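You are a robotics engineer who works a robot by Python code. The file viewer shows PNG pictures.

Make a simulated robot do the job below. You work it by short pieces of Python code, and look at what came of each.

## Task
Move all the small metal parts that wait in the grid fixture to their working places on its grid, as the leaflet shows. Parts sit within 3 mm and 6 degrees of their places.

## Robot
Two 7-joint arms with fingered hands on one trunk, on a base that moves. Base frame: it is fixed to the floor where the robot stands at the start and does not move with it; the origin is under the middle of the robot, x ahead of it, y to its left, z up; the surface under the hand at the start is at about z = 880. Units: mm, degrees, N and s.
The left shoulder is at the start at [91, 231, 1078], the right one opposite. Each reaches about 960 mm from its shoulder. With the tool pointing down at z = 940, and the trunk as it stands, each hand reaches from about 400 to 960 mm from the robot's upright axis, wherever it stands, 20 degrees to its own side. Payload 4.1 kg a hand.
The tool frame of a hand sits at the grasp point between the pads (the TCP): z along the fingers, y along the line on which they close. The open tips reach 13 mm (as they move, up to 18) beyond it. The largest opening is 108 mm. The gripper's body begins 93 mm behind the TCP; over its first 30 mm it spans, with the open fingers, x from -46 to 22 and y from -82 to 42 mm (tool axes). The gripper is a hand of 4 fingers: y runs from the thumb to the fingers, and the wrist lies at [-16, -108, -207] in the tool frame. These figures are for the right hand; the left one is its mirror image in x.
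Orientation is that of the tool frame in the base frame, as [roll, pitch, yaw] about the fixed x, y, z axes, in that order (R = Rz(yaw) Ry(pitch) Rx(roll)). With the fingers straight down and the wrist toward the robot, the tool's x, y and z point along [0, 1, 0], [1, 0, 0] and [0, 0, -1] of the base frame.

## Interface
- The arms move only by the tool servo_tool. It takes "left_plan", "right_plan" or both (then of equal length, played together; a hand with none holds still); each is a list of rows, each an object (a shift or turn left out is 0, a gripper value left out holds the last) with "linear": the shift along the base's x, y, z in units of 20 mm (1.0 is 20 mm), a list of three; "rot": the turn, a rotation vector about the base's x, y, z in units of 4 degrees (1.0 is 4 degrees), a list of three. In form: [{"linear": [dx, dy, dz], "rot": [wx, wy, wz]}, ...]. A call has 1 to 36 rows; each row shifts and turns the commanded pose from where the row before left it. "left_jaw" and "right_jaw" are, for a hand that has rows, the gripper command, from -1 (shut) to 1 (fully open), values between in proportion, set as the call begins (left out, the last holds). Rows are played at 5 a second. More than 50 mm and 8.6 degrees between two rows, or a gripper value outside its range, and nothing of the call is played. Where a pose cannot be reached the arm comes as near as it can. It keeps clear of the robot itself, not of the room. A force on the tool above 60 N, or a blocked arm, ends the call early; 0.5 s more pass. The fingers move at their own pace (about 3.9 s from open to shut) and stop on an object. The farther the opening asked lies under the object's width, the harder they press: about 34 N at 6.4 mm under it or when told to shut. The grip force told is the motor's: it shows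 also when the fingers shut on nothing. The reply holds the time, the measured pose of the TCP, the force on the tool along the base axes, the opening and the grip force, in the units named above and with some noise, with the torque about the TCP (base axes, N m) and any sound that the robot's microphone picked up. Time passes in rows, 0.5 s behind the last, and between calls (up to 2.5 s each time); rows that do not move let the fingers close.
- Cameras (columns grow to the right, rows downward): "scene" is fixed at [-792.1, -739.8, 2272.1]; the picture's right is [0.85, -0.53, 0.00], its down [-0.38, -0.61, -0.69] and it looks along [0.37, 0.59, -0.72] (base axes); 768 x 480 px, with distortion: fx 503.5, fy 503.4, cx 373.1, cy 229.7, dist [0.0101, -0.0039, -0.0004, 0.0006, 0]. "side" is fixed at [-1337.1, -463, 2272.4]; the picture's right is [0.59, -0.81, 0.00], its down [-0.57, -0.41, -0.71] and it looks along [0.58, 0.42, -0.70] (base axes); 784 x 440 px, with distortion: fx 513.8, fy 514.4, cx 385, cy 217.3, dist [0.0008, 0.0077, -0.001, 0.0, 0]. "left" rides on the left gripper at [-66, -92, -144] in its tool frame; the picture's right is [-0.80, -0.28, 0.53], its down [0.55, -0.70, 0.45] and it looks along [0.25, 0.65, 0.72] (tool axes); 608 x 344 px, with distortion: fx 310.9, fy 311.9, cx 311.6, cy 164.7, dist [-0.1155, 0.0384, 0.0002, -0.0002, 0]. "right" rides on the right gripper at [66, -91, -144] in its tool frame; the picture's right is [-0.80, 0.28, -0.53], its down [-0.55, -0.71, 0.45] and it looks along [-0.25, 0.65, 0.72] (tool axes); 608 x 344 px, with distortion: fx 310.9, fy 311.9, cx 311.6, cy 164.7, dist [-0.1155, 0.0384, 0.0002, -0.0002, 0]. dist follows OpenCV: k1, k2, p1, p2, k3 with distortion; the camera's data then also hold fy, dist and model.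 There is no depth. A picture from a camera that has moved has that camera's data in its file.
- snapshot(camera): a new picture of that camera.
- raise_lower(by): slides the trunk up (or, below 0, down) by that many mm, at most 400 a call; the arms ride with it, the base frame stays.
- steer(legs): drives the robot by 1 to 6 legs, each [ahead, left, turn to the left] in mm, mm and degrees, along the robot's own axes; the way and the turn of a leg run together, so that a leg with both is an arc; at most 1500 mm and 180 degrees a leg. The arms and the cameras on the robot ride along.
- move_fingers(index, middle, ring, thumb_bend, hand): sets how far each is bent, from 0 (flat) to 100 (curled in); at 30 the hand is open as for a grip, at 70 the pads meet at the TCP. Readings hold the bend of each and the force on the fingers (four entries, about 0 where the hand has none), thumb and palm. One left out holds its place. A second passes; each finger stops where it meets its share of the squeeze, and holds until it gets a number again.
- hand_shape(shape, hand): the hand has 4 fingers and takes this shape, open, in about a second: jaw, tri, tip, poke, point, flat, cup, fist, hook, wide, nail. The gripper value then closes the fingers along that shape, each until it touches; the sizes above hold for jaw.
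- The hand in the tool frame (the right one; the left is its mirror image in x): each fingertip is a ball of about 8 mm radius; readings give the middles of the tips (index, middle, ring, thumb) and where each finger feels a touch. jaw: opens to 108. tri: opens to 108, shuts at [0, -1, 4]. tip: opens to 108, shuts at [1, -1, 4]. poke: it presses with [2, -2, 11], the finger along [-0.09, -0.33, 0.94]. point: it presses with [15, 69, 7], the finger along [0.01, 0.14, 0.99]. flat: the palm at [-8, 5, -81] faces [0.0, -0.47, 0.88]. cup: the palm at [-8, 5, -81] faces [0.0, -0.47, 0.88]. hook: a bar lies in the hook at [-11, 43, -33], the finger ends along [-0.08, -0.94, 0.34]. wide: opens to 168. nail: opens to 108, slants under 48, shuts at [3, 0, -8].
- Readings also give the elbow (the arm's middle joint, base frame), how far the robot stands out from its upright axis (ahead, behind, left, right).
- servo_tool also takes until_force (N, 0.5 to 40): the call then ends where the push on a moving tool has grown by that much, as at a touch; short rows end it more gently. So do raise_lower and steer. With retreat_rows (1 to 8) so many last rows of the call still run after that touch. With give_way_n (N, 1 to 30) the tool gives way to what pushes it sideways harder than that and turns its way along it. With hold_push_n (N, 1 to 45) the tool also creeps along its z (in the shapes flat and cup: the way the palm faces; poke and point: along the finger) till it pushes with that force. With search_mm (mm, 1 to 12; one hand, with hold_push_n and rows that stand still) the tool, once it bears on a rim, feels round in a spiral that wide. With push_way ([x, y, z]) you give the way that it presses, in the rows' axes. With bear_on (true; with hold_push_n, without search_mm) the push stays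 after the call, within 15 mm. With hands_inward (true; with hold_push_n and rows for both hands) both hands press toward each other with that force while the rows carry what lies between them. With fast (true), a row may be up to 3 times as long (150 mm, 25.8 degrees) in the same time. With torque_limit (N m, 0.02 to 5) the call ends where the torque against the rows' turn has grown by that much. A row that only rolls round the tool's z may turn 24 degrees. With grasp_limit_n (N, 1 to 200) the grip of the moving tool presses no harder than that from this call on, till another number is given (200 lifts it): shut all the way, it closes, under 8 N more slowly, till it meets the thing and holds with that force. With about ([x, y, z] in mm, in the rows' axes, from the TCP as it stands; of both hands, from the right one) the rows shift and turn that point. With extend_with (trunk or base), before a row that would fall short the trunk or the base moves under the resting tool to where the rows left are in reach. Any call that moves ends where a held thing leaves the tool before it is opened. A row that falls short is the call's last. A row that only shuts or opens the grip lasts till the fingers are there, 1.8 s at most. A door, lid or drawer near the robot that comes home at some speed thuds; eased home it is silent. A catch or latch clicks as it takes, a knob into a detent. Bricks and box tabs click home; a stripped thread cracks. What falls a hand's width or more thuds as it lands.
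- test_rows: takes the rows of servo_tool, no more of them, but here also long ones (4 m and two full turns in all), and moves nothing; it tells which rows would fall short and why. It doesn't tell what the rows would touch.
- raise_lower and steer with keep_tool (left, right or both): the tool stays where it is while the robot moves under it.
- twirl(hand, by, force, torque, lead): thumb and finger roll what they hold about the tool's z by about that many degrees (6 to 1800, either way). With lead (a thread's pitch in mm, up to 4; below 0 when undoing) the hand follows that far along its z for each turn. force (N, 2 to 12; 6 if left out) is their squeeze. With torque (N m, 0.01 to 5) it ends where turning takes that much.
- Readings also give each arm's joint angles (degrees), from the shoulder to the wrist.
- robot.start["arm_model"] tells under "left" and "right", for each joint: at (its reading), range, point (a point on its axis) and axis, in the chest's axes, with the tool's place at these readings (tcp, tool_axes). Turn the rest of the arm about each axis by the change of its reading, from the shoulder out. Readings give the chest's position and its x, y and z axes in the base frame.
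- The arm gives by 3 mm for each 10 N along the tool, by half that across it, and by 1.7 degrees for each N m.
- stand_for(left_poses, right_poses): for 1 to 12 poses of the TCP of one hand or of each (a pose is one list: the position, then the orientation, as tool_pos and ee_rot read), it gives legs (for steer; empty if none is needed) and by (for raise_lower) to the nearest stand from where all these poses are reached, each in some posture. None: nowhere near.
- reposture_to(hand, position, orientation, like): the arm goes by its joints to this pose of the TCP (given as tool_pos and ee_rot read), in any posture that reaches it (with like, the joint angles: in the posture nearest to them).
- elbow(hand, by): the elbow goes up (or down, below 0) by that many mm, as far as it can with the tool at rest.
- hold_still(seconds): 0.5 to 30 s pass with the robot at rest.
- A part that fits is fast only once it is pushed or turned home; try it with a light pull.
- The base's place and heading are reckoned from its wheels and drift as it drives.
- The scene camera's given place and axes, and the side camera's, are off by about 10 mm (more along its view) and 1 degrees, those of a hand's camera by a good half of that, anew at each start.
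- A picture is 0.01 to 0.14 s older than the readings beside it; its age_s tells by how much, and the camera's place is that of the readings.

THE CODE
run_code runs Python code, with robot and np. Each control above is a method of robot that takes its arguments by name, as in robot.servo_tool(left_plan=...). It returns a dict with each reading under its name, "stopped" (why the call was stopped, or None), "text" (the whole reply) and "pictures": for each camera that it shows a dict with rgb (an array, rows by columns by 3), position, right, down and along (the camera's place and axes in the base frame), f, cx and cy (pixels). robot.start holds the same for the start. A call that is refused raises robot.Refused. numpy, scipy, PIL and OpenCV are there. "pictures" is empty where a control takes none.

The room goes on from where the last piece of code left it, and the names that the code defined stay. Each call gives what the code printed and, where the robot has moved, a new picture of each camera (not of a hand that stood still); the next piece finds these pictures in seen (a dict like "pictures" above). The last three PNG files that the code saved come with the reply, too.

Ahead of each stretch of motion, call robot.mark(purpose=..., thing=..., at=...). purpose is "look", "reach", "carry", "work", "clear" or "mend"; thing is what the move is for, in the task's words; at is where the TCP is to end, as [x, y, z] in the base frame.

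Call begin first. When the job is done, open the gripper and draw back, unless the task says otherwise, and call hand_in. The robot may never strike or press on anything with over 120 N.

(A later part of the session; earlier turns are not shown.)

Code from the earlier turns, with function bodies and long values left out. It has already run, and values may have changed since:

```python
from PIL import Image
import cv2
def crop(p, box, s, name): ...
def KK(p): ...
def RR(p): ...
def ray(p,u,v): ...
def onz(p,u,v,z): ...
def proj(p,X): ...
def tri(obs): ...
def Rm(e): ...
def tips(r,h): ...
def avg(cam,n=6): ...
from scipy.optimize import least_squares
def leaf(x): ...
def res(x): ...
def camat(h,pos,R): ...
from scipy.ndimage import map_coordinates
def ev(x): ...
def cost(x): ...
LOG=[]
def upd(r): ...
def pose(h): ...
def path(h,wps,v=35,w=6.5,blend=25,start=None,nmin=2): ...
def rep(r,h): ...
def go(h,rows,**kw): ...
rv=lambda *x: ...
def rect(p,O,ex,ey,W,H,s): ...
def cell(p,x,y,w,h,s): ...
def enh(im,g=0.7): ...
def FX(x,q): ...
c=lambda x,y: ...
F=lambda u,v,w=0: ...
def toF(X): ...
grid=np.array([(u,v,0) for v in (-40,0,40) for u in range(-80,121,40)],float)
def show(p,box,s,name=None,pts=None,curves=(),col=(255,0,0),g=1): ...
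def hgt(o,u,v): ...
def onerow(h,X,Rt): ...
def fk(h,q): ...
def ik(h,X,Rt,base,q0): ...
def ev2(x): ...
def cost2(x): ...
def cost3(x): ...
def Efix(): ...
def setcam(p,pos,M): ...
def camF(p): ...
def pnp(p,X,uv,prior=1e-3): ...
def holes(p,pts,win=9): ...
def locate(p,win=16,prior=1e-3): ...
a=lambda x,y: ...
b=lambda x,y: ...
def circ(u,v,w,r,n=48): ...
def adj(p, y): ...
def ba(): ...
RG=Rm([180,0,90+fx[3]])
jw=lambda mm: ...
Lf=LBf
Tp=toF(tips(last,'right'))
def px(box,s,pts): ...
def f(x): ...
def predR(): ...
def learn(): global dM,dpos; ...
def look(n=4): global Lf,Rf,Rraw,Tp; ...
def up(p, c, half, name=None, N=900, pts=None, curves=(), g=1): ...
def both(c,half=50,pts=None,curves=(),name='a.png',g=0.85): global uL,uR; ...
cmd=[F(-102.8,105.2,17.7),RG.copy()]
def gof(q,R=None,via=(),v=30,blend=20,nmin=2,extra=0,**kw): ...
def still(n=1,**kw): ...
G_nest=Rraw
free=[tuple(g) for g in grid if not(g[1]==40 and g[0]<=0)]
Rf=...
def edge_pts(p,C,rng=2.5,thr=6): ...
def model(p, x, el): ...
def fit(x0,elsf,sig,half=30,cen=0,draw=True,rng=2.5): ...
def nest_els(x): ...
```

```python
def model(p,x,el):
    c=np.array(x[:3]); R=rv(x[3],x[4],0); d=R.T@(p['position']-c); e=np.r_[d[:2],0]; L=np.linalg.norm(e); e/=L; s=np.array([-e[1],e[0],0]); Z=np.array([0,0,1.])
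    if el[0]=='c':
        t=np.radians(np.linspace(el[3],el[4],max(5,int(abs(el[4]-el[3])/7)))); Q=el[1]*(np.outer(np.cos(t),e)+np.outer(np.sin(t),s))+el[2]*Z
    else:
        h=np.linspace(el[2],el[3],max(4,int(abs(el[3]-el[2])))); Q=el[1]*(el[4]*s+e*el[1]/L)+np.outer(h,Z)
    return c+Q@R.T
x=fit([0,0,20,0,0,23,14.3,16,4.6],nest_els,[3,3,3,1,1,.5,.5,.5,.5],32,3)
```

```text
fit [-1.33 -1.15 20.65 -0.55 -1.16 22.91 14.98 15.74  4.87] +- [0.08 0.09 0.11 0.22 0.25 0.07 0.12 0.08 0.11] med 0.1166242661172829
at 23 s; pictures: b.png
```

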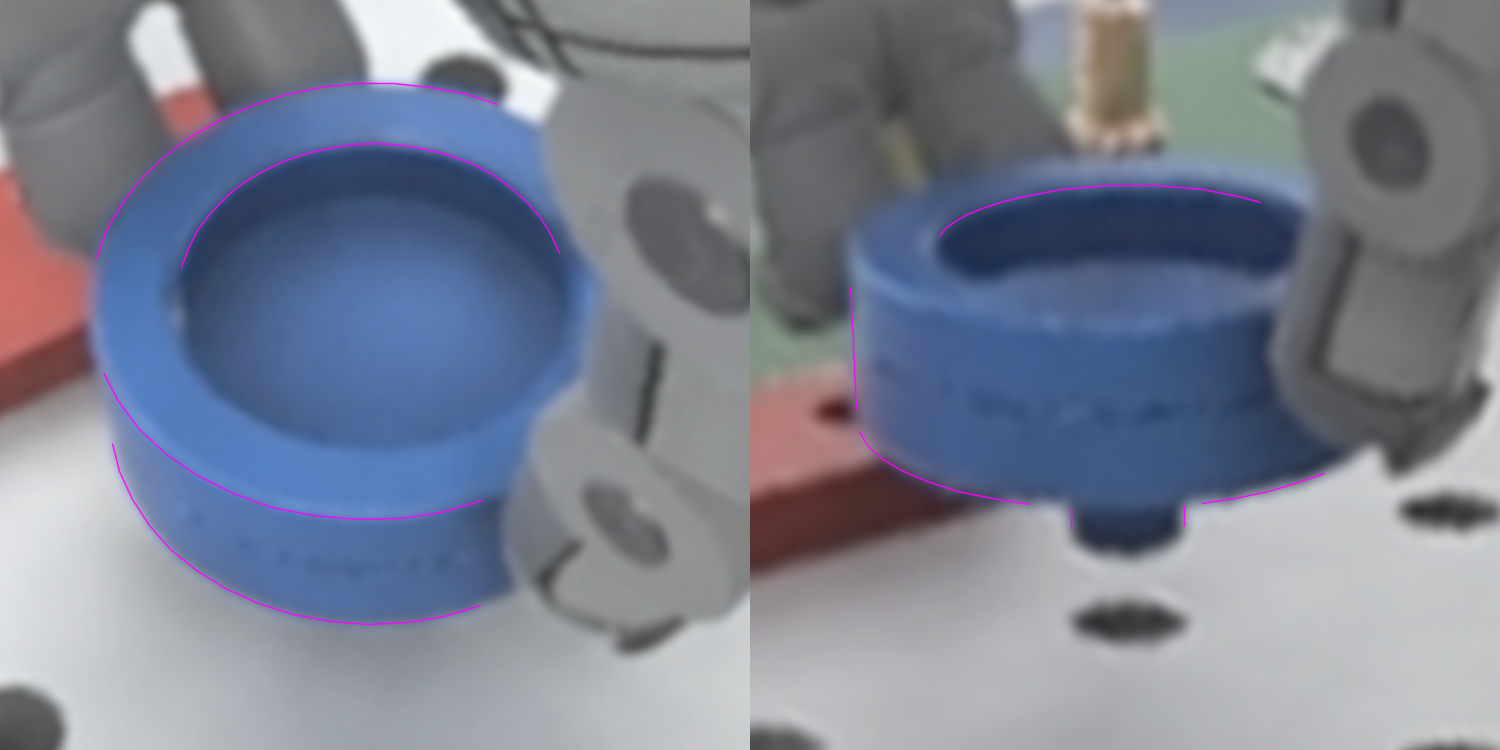

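```python
r=gof((0.4,1.2,14),via=[(0.4,1.2,31)],v=4,blend=3,until_force=4)
def look2(n=4,win=12):
    global Rf
    look(n)
    try:
        q=locate(Rf,win=win,prior=0.08); print('right cam holes',len(q['res']),q['res'].max(),'shift',q['position']-Rf['position']); Rf=q
    except Exception as e: print('no holes for right cam')
look2(); both((0,0,10),45,None,[circ(0,0,15,23),circ(0,0,0,23)])
```

```text
t 25.0 stopped stopped in row 7 (right hand): the force on the tool changed by as much as was asked; the commanded pose now lies on the row's line, as far along as the tool got
{'tool_pos': [435.0, -168.4, 930.1], 'ee_rot': [-179.8, 0.0, 66.0], 'force': [-0.3, -0.2, -0.7], 'ft_torque': [0.0, 0.0, -0.01], 'opening': 39.6, 'gripper_force': 11.4, 'shape': 'tri', 'bend': [56.0, 56.0, 100.0, 55.0], 'finger forces': [5.8, 5.6, 0.0, 0.0, 10.9, 0.0], 'fingertips': [[8.2, 26.8, 3.7], [-10.0, 27.2, 3.7], [-26.9, -3.8, -71.3], [-2.4, -27.4, 3.0]], 'touch': [[9.3, 20.6, 4.7], [-7.7, 22.4, 4.1], None, [-0.9, -23.2, 2.3]], 'joint angles': [98.6, 58.2, -91.9, 116.1, 65.0, -82.0, 106.5], 'elbow': [159.2, -434.8, 1186.1]}
   right joints allow a turn about the tool's z of: [120.0, -240.0]
   robot x, y, heading: [-241.9, -0.6, 0.2]
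   chest position: [-236.6, -1.2, 1053.1]
   stopped in row 7 (right hand): the force on the tool changed by as much as was asked; the commanded pose now lies on the row's line, as far along as the tool got
TCP in F [ 1.25  0.41 18.1 ] force F [ 0.3  -0.19 -0.7 ]
left cam [-231.29 -263.81  149.84] 9 0.2888616373979091
right cam holes 7 0.291095011958973 shift [-0.12  0.07 -0.14]
at 25 s; pictures: scene, right, side, a.png
```

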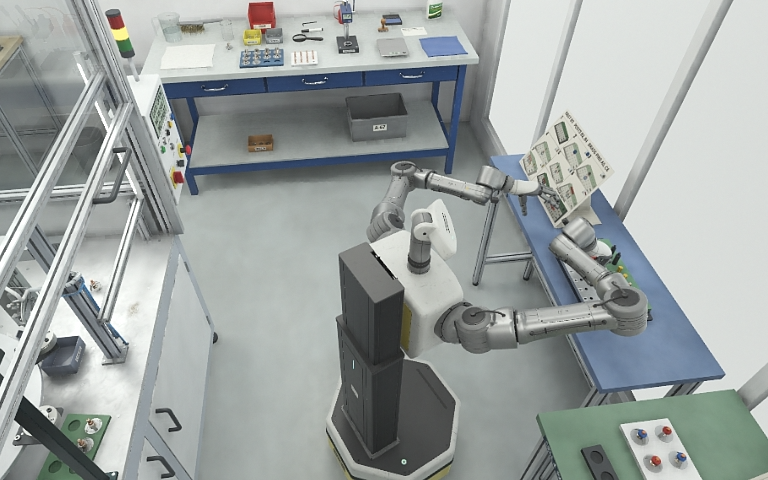

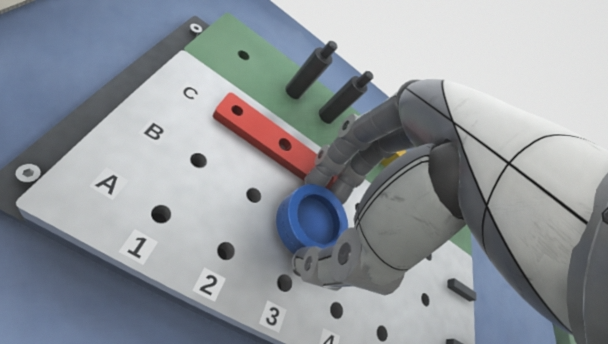

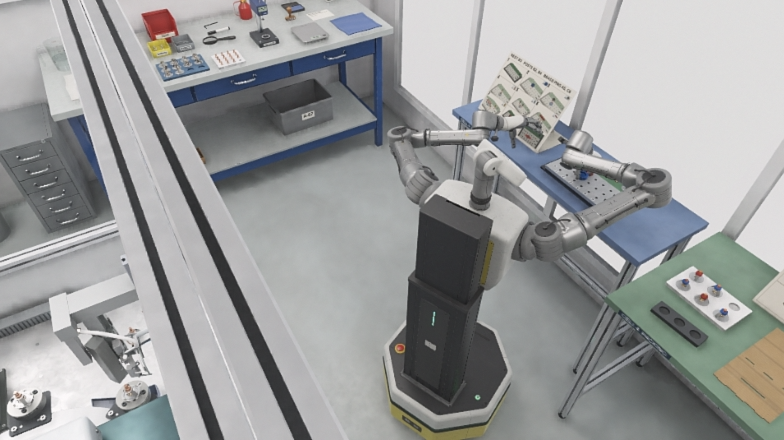

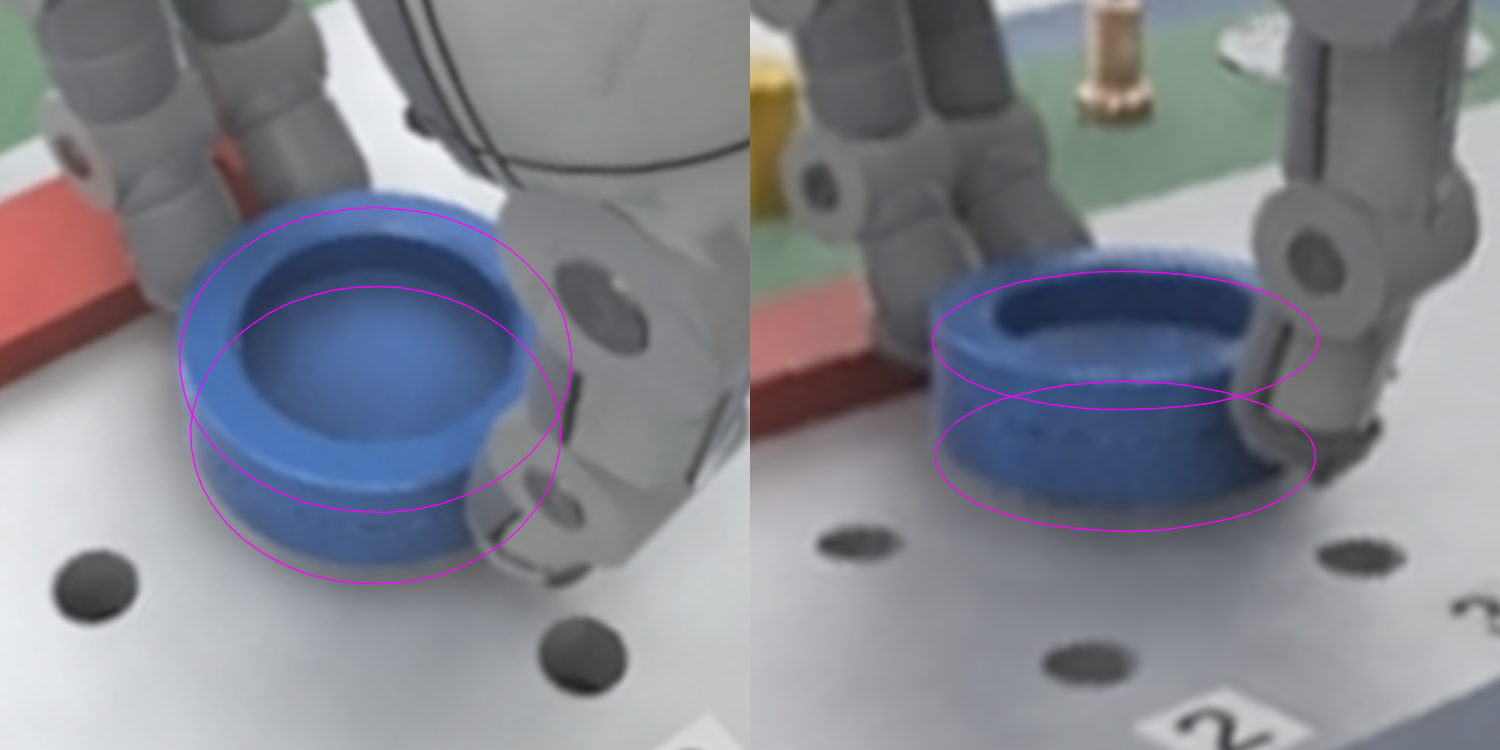

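```python
robot.mark(purpose='clear',thing='nest',at=F(1,0,50).tolist())
c0=toF(cmd[0])
r=gof(c0+[0,0,1.5],extra=2,jaw=jw(50))
r=gof(c0+[0,0,34],v=14)
look2(); both((-10,10,10),55,[(2.05,40.12,8),(-37.93,42.34,8)],[circ(0,0,15,23),circ(0,0,0,23)])
```

```text
t 27.1 stopped None
{'tool_pos': [436.4, -169.1, 931.9], 'ee_rot': [-179.8, 0.0, 66.0], 'force': [-0.2, 0.1, -0.2], 'mean force': [-0.15, 0.14, 0.01], 'ft_torque': [-0.01, -0.01, 0.01], 'opening': 50.5, 'gripper_force': 0.1, 'shape': 'tri', 'bend': [52.0, 52.0, 98.0, 50.0], 'finger forces': [0.0, 0.0, 0.0, 0.0, 0.1, 0.1], 'fingertips': [[10.2, 31.1, 3.8], [-9.2, 32.0, 4.0], [-27.4, -7.0, -64.0], [-3.2, -32.9, 3.6]], 'joint angles': [98.7, 58.3, -91.8, 116.2, 65.1, -82.1, 106.4], 'elbow': [156.5, -437.5, 1187.6]}
   right joints allow a turn about the tool's z of: [120.0, -240.0]
   robot x, y, heading: [-241.9, -0.6, 0.2]
   chest position: [-236.6, -1.2, 1053.2]
TCP in F [ 1.33  1.97 19.9 ] force F [-0.01 -0.22 -0.2 ]
t 29.0 stopped None
{'tool_pos': [436.7, -167.5, 963.7], 'ee_rot': [-179.8, -0.1, 66.1], 'force': [0.4, 0.1, -0.7], 'ft_torque': [0.01, -0.03, -0.02], 'opening': 50.5, 'gripper_force': 0.0, 'shape': 'tri', 'bend': [52.0, 52.0, 95.0, 50.0], 'finger forces': [0.1, 0.1, 0.1, 0.0, 0.0, 0.0], 'fingertips': [[10.2, 31.1, 3.8], [-9.2, 32.0, 4.0], [-26.7, -8.1, -60.4], [-3.2, -32.9, 3.6]], 'joint angles': [101.0, 58.8, -89.7, 115.1, 68.6, -83.8, 104.0], 'elbow': [151.2, -436.8, 1204.6]}
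   right joints allow a turn about the tool's z of: [120.0, -190.0]
   robot x, y, heading: [-241.9, -0.6, 0.2]
   chest position: [-236.6, -1.2, 1053.2]
TCP in F [-0.26  1.6  51.7 ] force F [-0.25  0.33 -0.7 ]
left cam [-231.06 -263.63  149.62] 9 0.10875305160747814
right cam holes 8 0.09340257803990006 shift [-0.78 -0.66 -0.43]
at 29 s; pictures: scene, right, side, a.png
```

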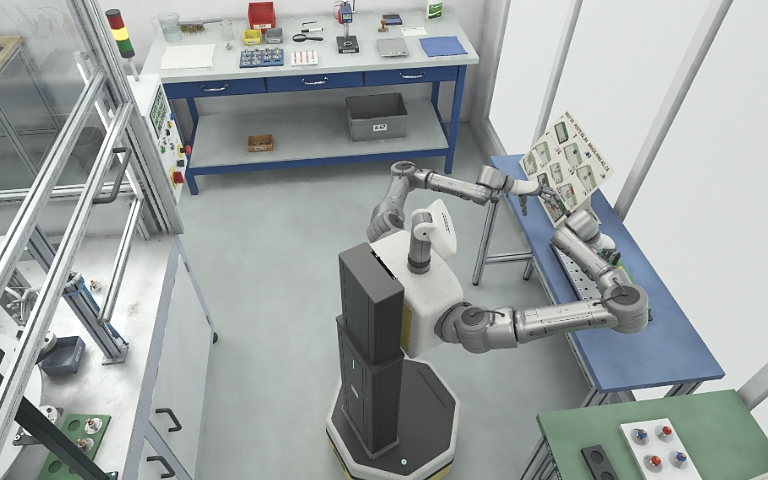

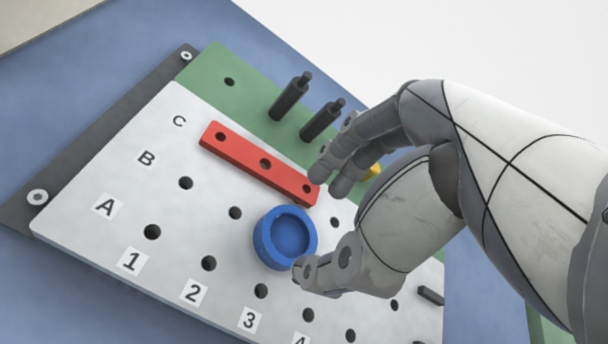

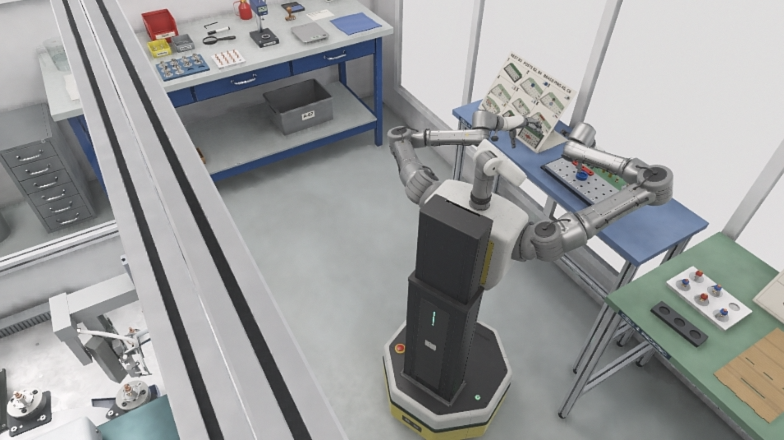

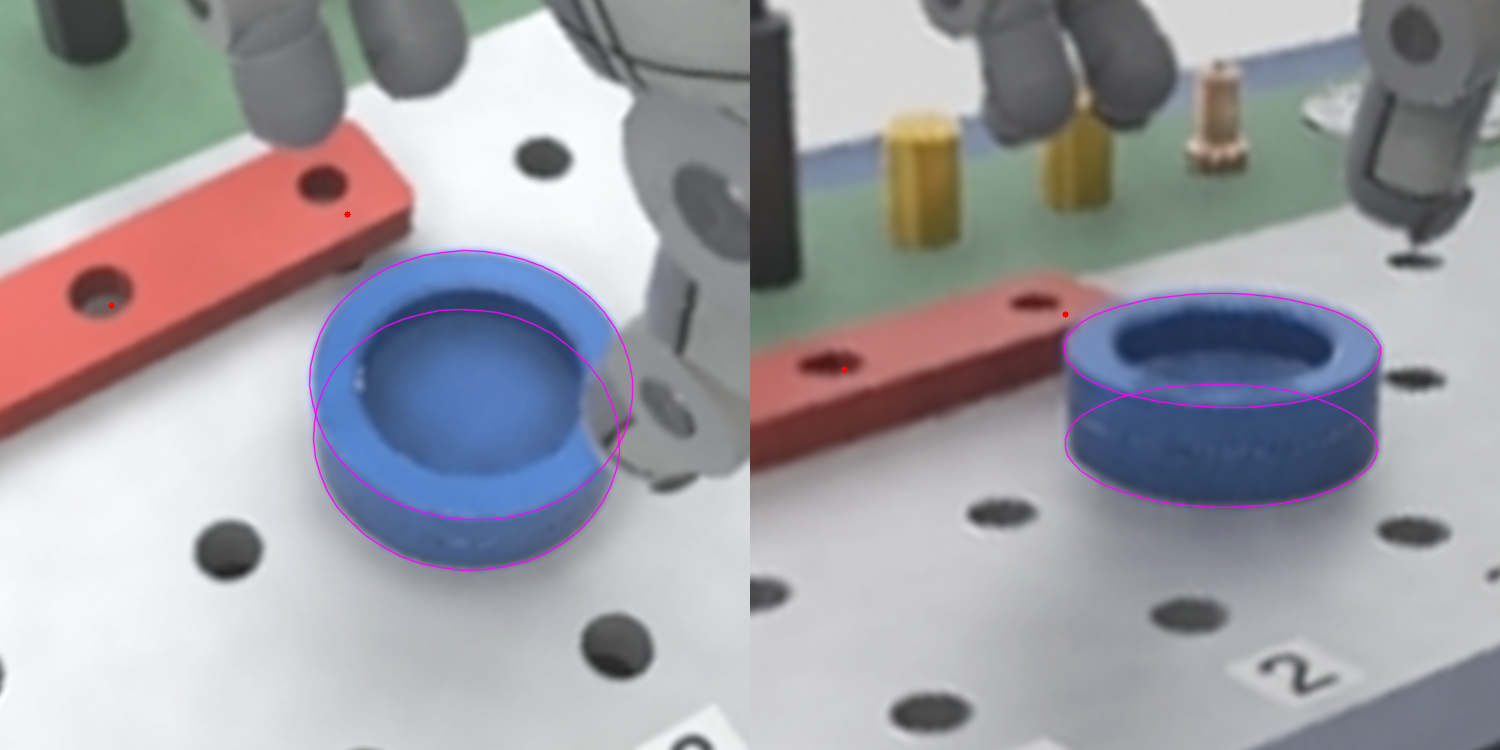

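```python
learn()
free=[g for g in free if g[:2]!=(0,0)]+[(-100.,105.,0.)]
robot.mark(purpose='reach',thing='round metal body for the nest',at=F(144,105,21).tolist())
r=gof((144.5,105.5,46),via=[(70,52,58)],jaw=jw(36))
look2(); both((145,105,12),38,Tp,[circ(145,105,1,24),circ(145,105,21,10)])
```

```text
t 31.5 stopped None
{'tool_pos': [476.0, -341.4, 956.2], 'ee_rot': [-180.0, -0.1, 66.0], 'force': [-0.8, 0.1, -0.1], 'ft_torque': [-0.01, 0.01, 0.0], 'opening': 35.9, 'gripper_force': 0.0, 'shape': 'tri', 'bend': [57.0, 57.0, 95.0, 57.0], 'finger forces': [0.0, 0.0, 0.0, 0.0, 0.0, 0.0], 'fingertips': [[9.0, 25.8, 3.5], [-9.0, 24.9, 3.4], [-26.7, -8.1, -60.4], [-2.0, -26.4, 2.6]], 'joint angles': [95.5, 73.8, -91.8, 107.4, 66.7, -71.0, 84.3], 'elbow': [88.4, -515.7, 1183.6]}
   right joints allow a turn about the tool's z of: [120.0, -140.0]
   robot x, y, heading: [-241.9, -0.6, 0.2]
   chest position: [-236.4, -0.5, 1051.5]
TCP in F [142.81 107.98  44.2 ] force F [ 0.23 -0.77 -0.1 ]
left cam [-230.75 -262.81  149.47] 10 0.28049198749607884
right cam holes 4 0.10348764692617257 shift [-0.23  0.27 -0.55]
at 32 s; pictures: scene, right, side, a.png
```

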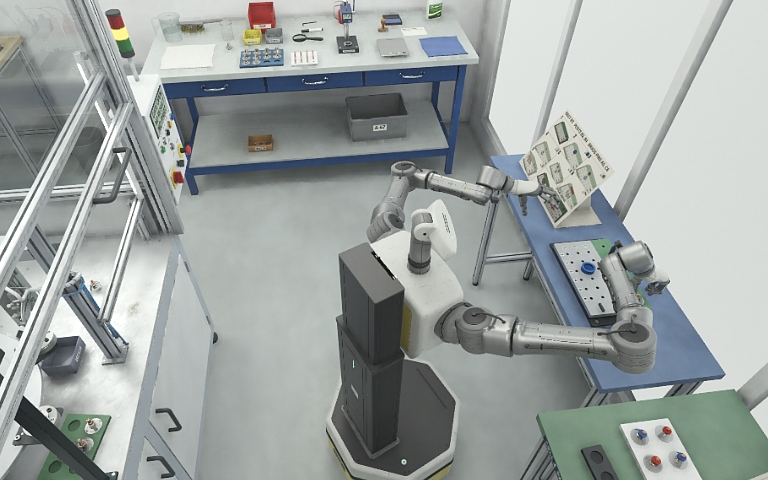

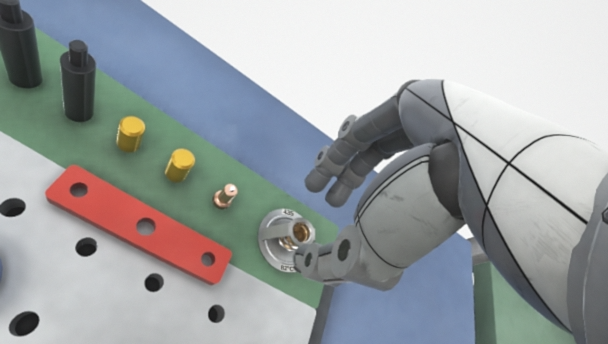

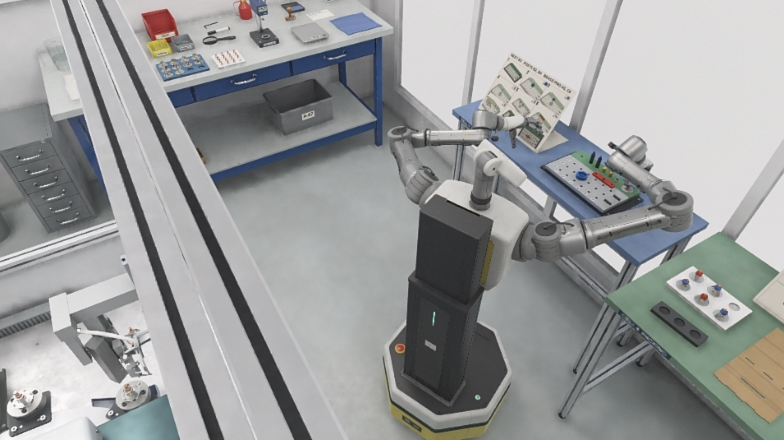

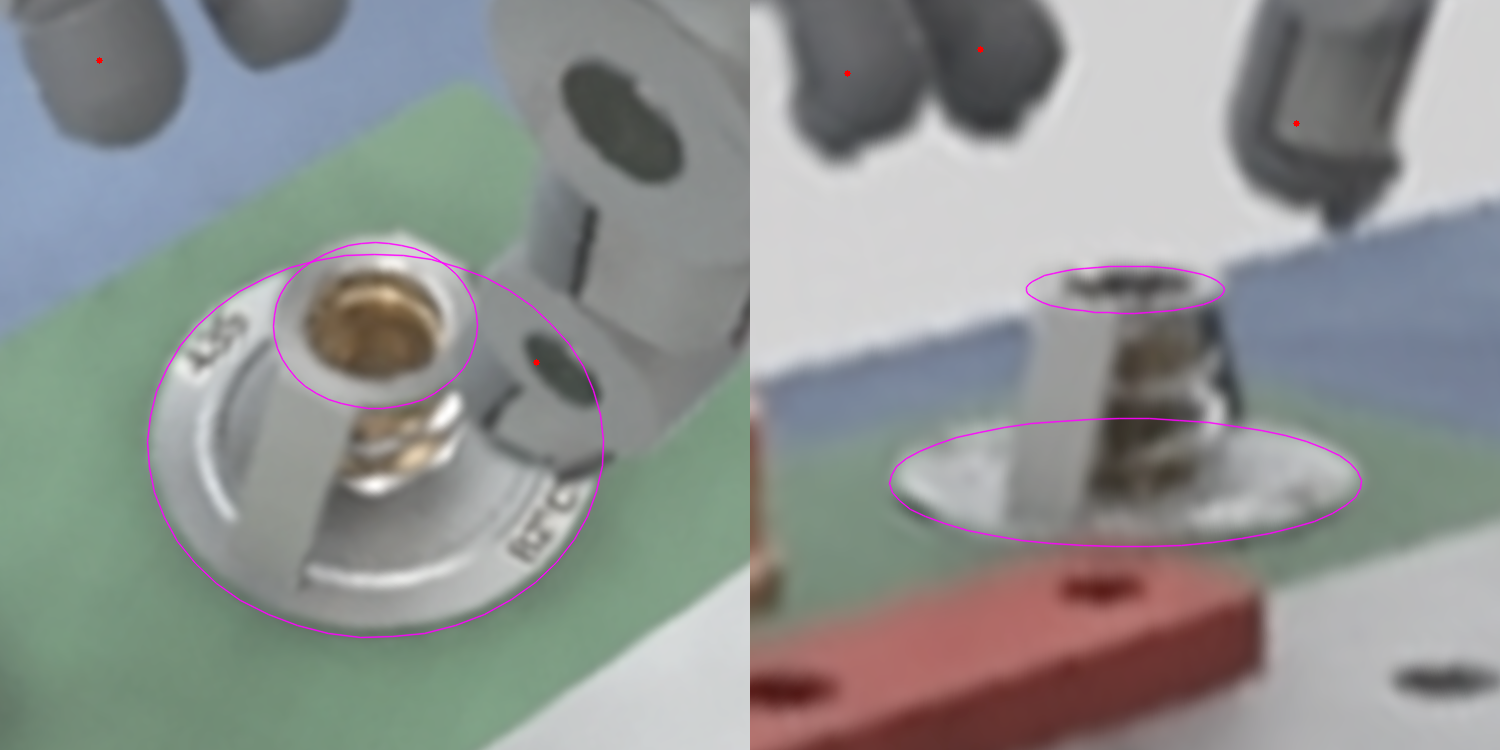

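```python
def top(p,u0,u1,v0,v1,w,s,name):
    im=rect(p,np.array([u0,v1,w],float),np.array([1,0,0.]),np.array([0,-1,0.]),u1-u0,v1-v0,s).copy()
    for u in range(int(np.ceil(u0/10))*10,u1,10):
        for v in range(int(np.ceil(v0/10))*10,v1+1,10): cv2.circle(im,(int((u-u0)*s),int((v1-v)*s)),1,(0,255,255),-1)
    if name: Image.fromarray(im).save(name)
    return im
top(Rf,10,190,20,140,8,7,'a.png')
Image.fromarray(np.hstack([top(Rf,115,175,75,135,1,12,None),top(Rf,115,175,75,135,21,12,None)])).save('b.png')
show(Lf,(358,0,608,260),4,'c.png')
for q in [(79,189.5),(146,226.5),(208,259)]: print(onz(Rf,*q,8))
print(LOG[-1]['text'][-300:])
```

```text
[19.79 61.6   8.  ]
[59.92 62.38  8.  ]
[99.76 63.42  8.  ]
ow a turn about the tool's z of: [120.0, -140.0]
trunk travel left (down, up): [-560.0, 380.0]
robot x, y, heading: [-241.9, -0.6, 0.2]
stands out: [775.0, 289.0, 586.0, 597.0]
chest position: [-236.4, -0.5, 1051.5]
chest axes: [[1.0, 0.0018, -0.0043], [-0.0018, 1.0, 0.0003], [0.0043, -0.0003, 1.0]]
at 32 s; pictures: a.png, b.png, c.png
```

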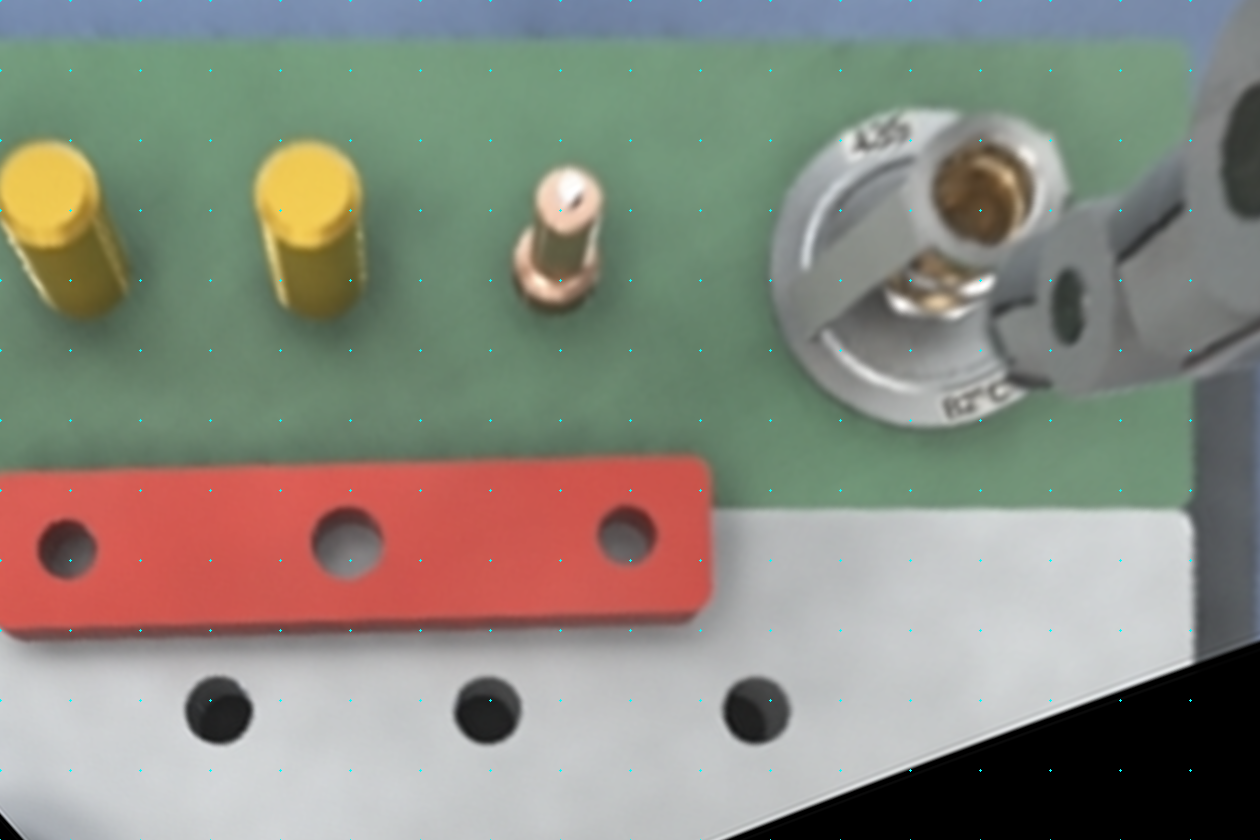

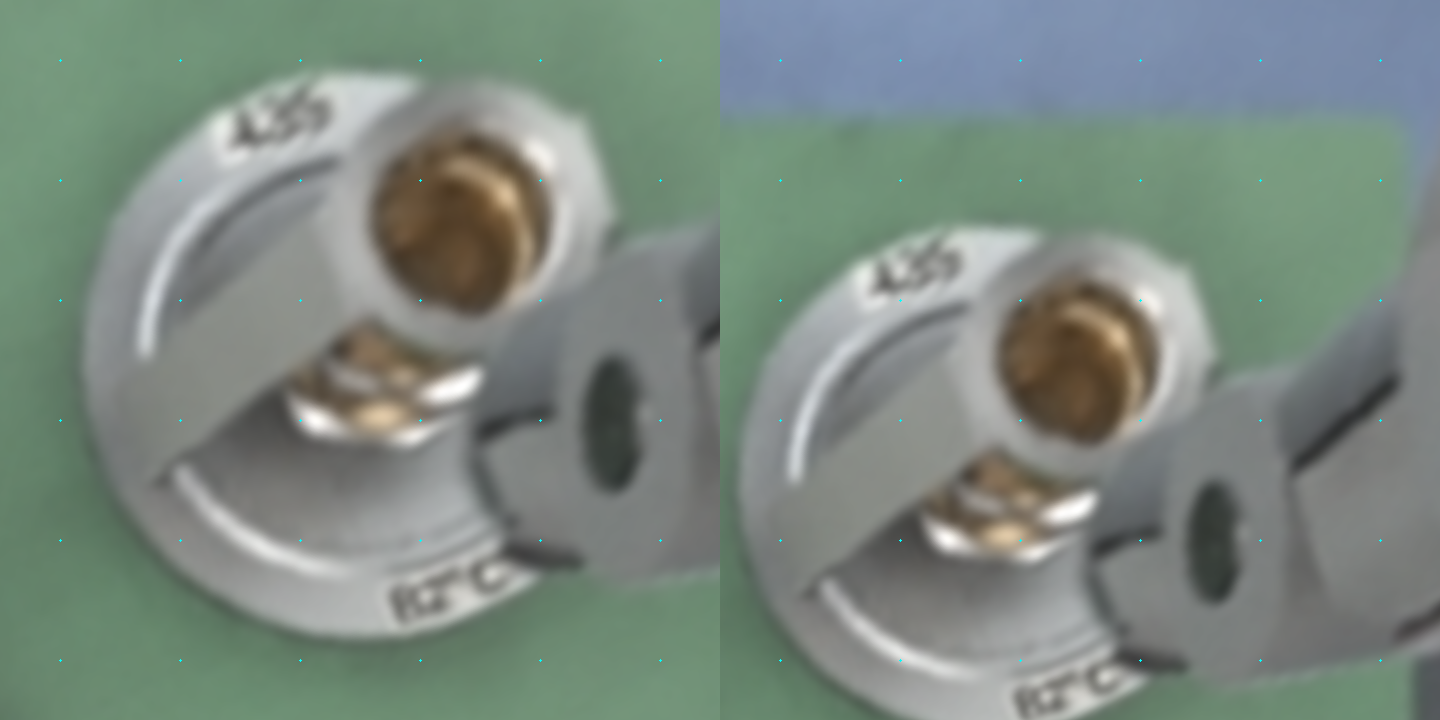

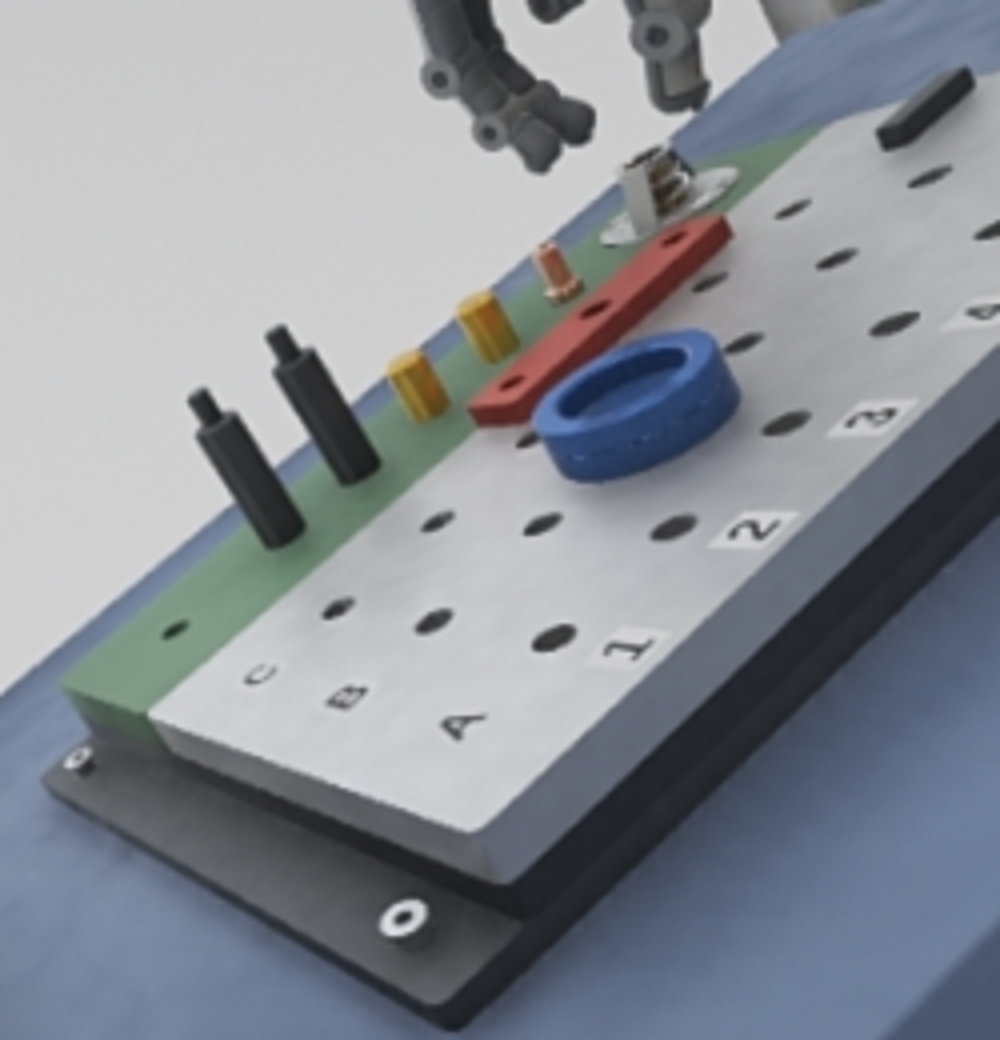

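```python
_r=Rraw; Rraw=G_nest; Gp=predR(); Rraw=_r
xg=fit([-100,105,0,0,0],lambda x:[(Gp,('c',22.95,15,150,260)),(Gp,('c',15.75,15,100,260)),(Gp,('c',22.95,0,-80,20)),(Gp,('c',22.95,15,-70,20))],[3,3,.3,1,1],draw=False)
tc=RR(Gp)@(xg[:3]+[-0.4,-1.1,15.7]-Gp['position']); print(tc,np.linalg.norm(tc)); tc*=196.1/np.linalg.norm(tc)
def tcpv(): return Rf['position']+RR(Rf).T@tc
free=[tuple(g) for g in grid if tuple(g[:2])!=(0,0)]+[(-100.,105.,0.)]
print('tcp by camera',tcpv(),'reading',toF(pose('right')[0]),'cmd',toF(cmd[0]))
def th_els(x):
    return [(Rf,('c',x[5],1,-150,50)),(Rf,('c',x[7],x[6],0,360)),(Lf,('c',x[5],1,-130,-40)),(Lf,('c',x[5],1,40,130))]
x=fit([145,105,0,0,0,23.5,21,6.8],th_els,[3,3,1,.5,.5,.5,.7,.5],32,8)
```

```text
fit [-100.19  105.3     1.21   -0.16   -0.34] +- [0.16 0.27 0.33 0.34 0.3 ] med 0.10787590310867029
[  5.02  32.96 193.1 ] 195.9590633749635
tcp by camera [143.43 106.32  44.96] reading [142.81 107.98  44.2 ] cmd [144.5 105.5  46. ]
fit [145.12 105.15   0.62  -0.17  -0.26  23.4   19.95   6.81] +- [0.13 0.11 0.16 0.34 0.26 0.09 0.21 0.04] med 0.10504156233526982
at 32 s; pictures: b.png
```

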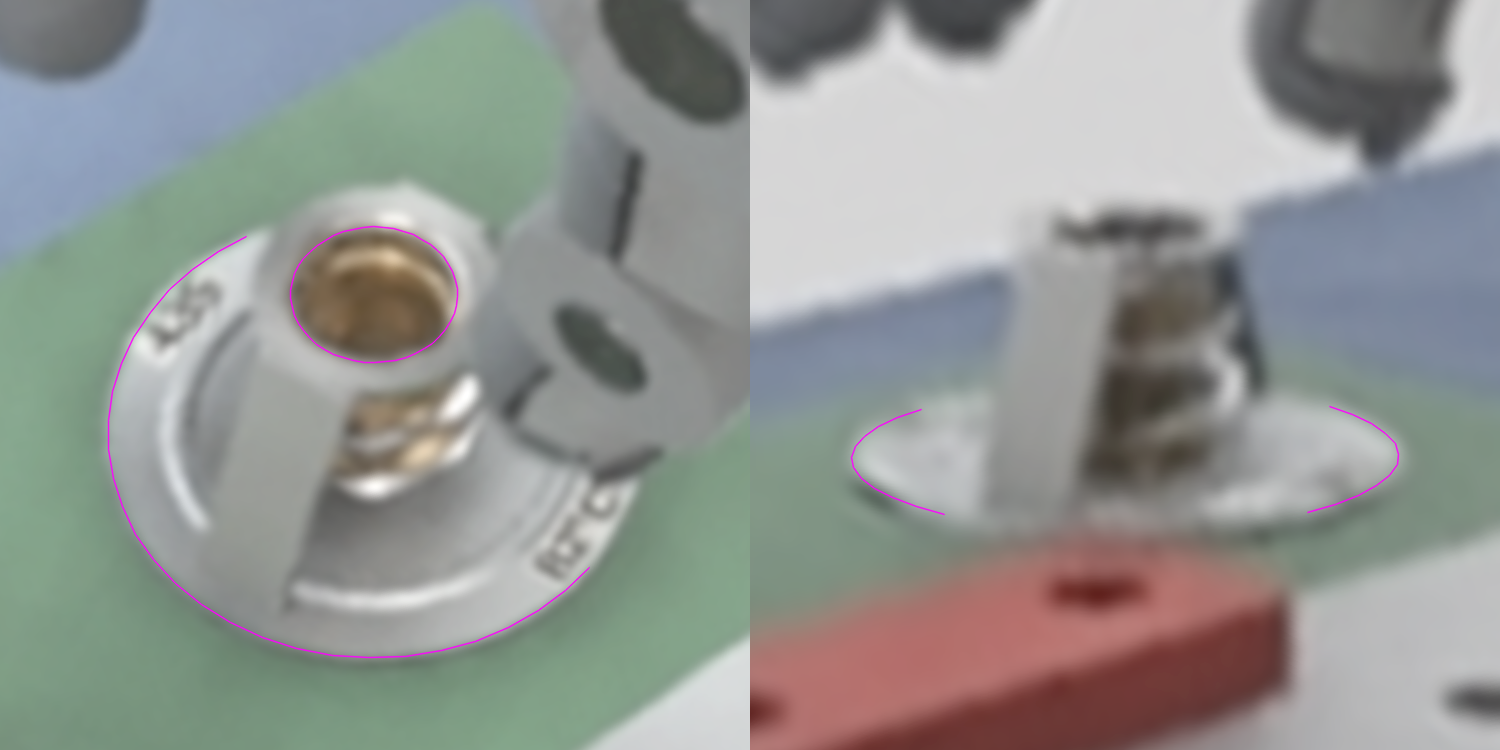

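```python
learn()
RT=rv(0,0,19.5)@RG
r=gof((146.3,103.2,20),R=RT,via=[(146,103.5,32,rv(0,0,17)@RG)],v=9,blend=6,jaw=jw(30))
look2(); print(tcpv()); both((145,105,12),38,Tp,[circ(145,105,1.5,23.5)])
```

```text
t 33.2 stopped None
{'tool_pos': [471.0, -341.6, 932.5], 'ee_rot': [-179.8, 0.0, 85.6], 'force': [-0.1, 0.3, -0.5], 'ft_torque': [-0.04, 0.0, -0.01], 'opening': 29.1, 'gripper_force': 0.0, 'shape': 'tri', 'bend': [59.0, 59.0, 95.0, 59.0], 'finger forces': [0.0, 0.0, 0.0, 0.0, 0.1, 0.0], 'fingertips': [[8.9, 22.2, 5.2], [-8.6, 23.0, 5.4], [-26.7, -8.1, -60.4], [-0.5, -22.6, 3.6]], 'joint angles': [91.0, 77.3, -90.4, 108.4, 68.2, -57.5, 65.0], 'elbow': [69.7, -532.3, 1169.4]}
   right joints allow a turn about the tool's z of: [150.0, -130.0]
   robot x, y, heading: [-241.9, -0.6, 0.2]
   chest position: [-236.6, -0.7, 1051.5]
TCP in F [145.02 103.49  20.5 ] force F [-0.23 -0.21 -0.5 ]
left cam [-230.68 -262.59  149.38] 12 0.30868656013125484
right cam holes 8 0.12592995554653919 shift [ 5.85 -1.4   1.32]
[145.33 102.23  20.35]
at 33 s; pictures: scene, right, side, a.png
```

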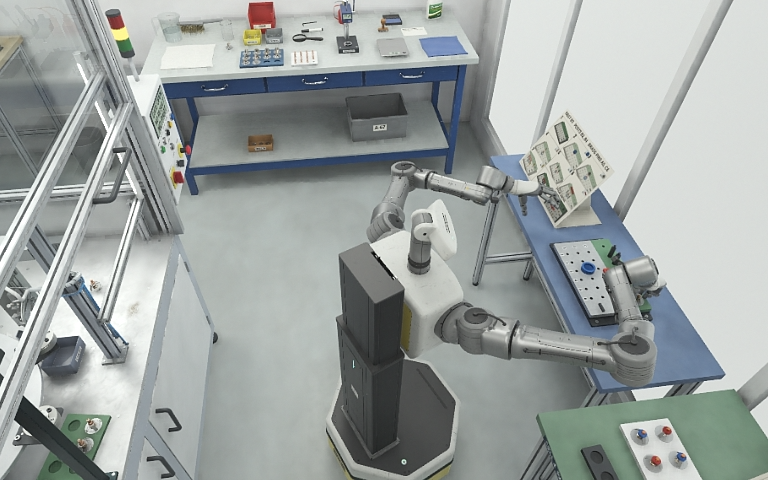

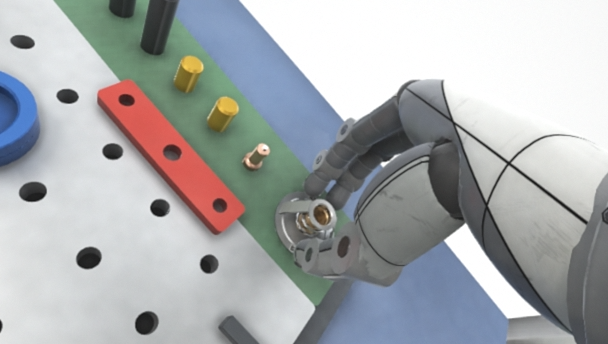

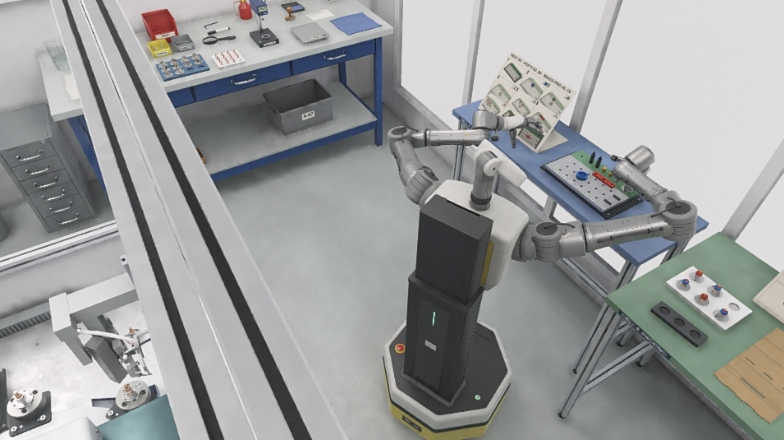

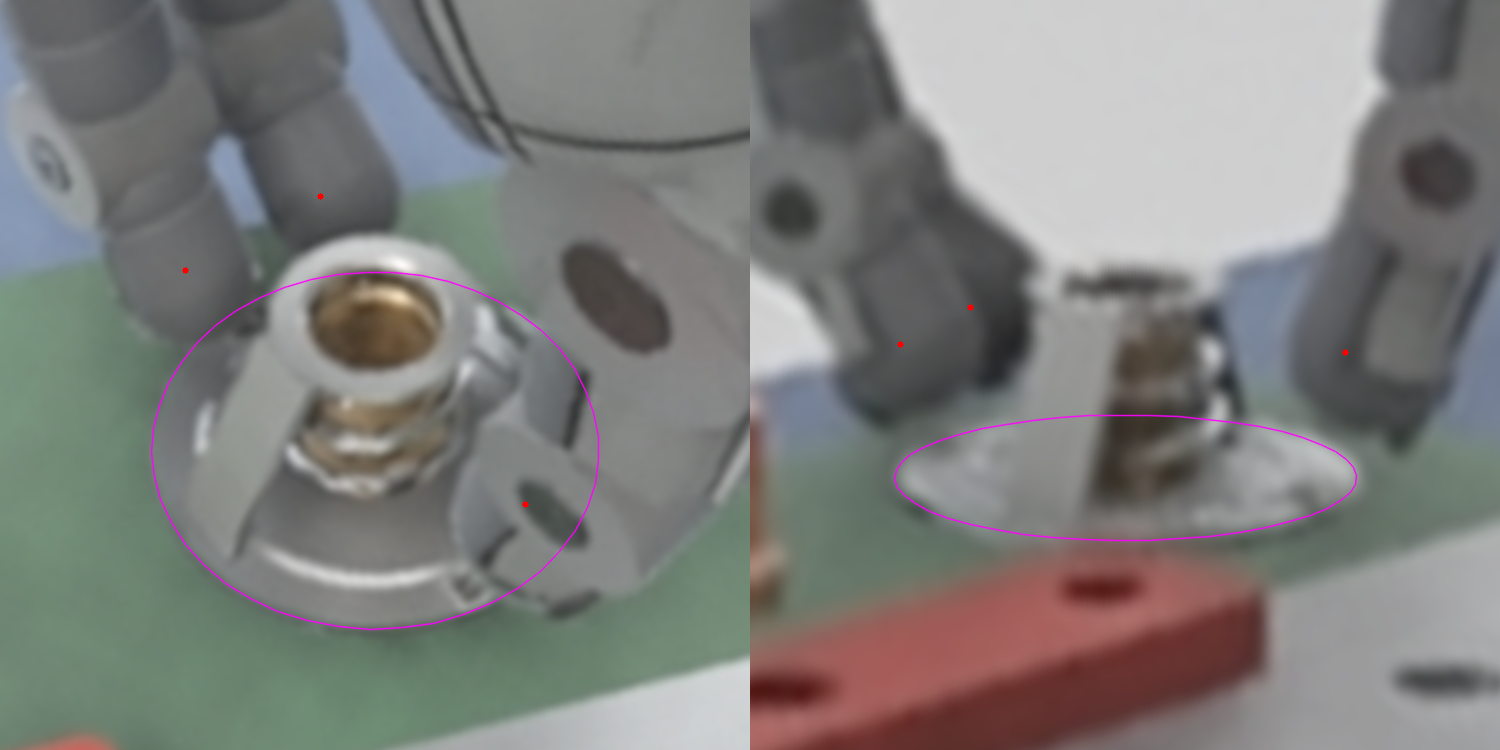

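```python
learn()
r=gof(toF(cmd[0])+[0,1.3,-1],extra=5,jaw=-1,grasp_limit_n=9)
look2(); print(tcpv()); both((145,105,12),38,Tp,[circ(145,105,1.5,23.5)])
```

```text
t 35.9 stopped None
{'tool_pos': [472.8, -343.4, 931.7], 'ee_rot': [-179.8, 0.0, 85.6], 'force': [0.7, 0.6, 0.5], 'mean force': [0.68, 0.1, -0.03], 'ft_torque': [0.0, 0.0, 0.01], 'opening': 9.6, 'gripper_force': 6.3, 'shape': 'tri', 'bend': [67.0, 67.0, 100.0, 65.0], 'finger forces': [3.1, 3.7, 0.0, 0.0, 5.3, 0.0], 'fingertips': [[9.5, 11.4, 5.5], [-10.4, 11.9, 4.4], [-26.5, -3.6, -71.0], [0.7, -14.4, 3.2]], 'touch': [[5.8, 7.0, 4.9], [-7.0, 6.4, 3.3], None, [-0.3, -10.4, 1.0]], 'joint angles': [90.9, 77.2, -90.4, 108.1, 68.2, -57.4, 64.9], 'elbow': [69.7, -532.3, 1169.4]}
   right joints allow a turn about the tool's z of: [150.0, -130.0]
   robot x, y, heading: [-241.9, -0.6, 0.2]
   chest position: [-236.4, -0.6, 1051.5]
TCP in F [145.93 105.87  19.7 ] force F [-0.83  0.4   0.5 ]
left cam [-230.9  -262.59  149.38] 12 0.19135873127210723
right cam holes 8 0.12598716402298343 shift [-1.01 -0.76 -1.53]
[145.13 103.93  19.41]
at 36 s; pictures: scene, right, side, a.png
```

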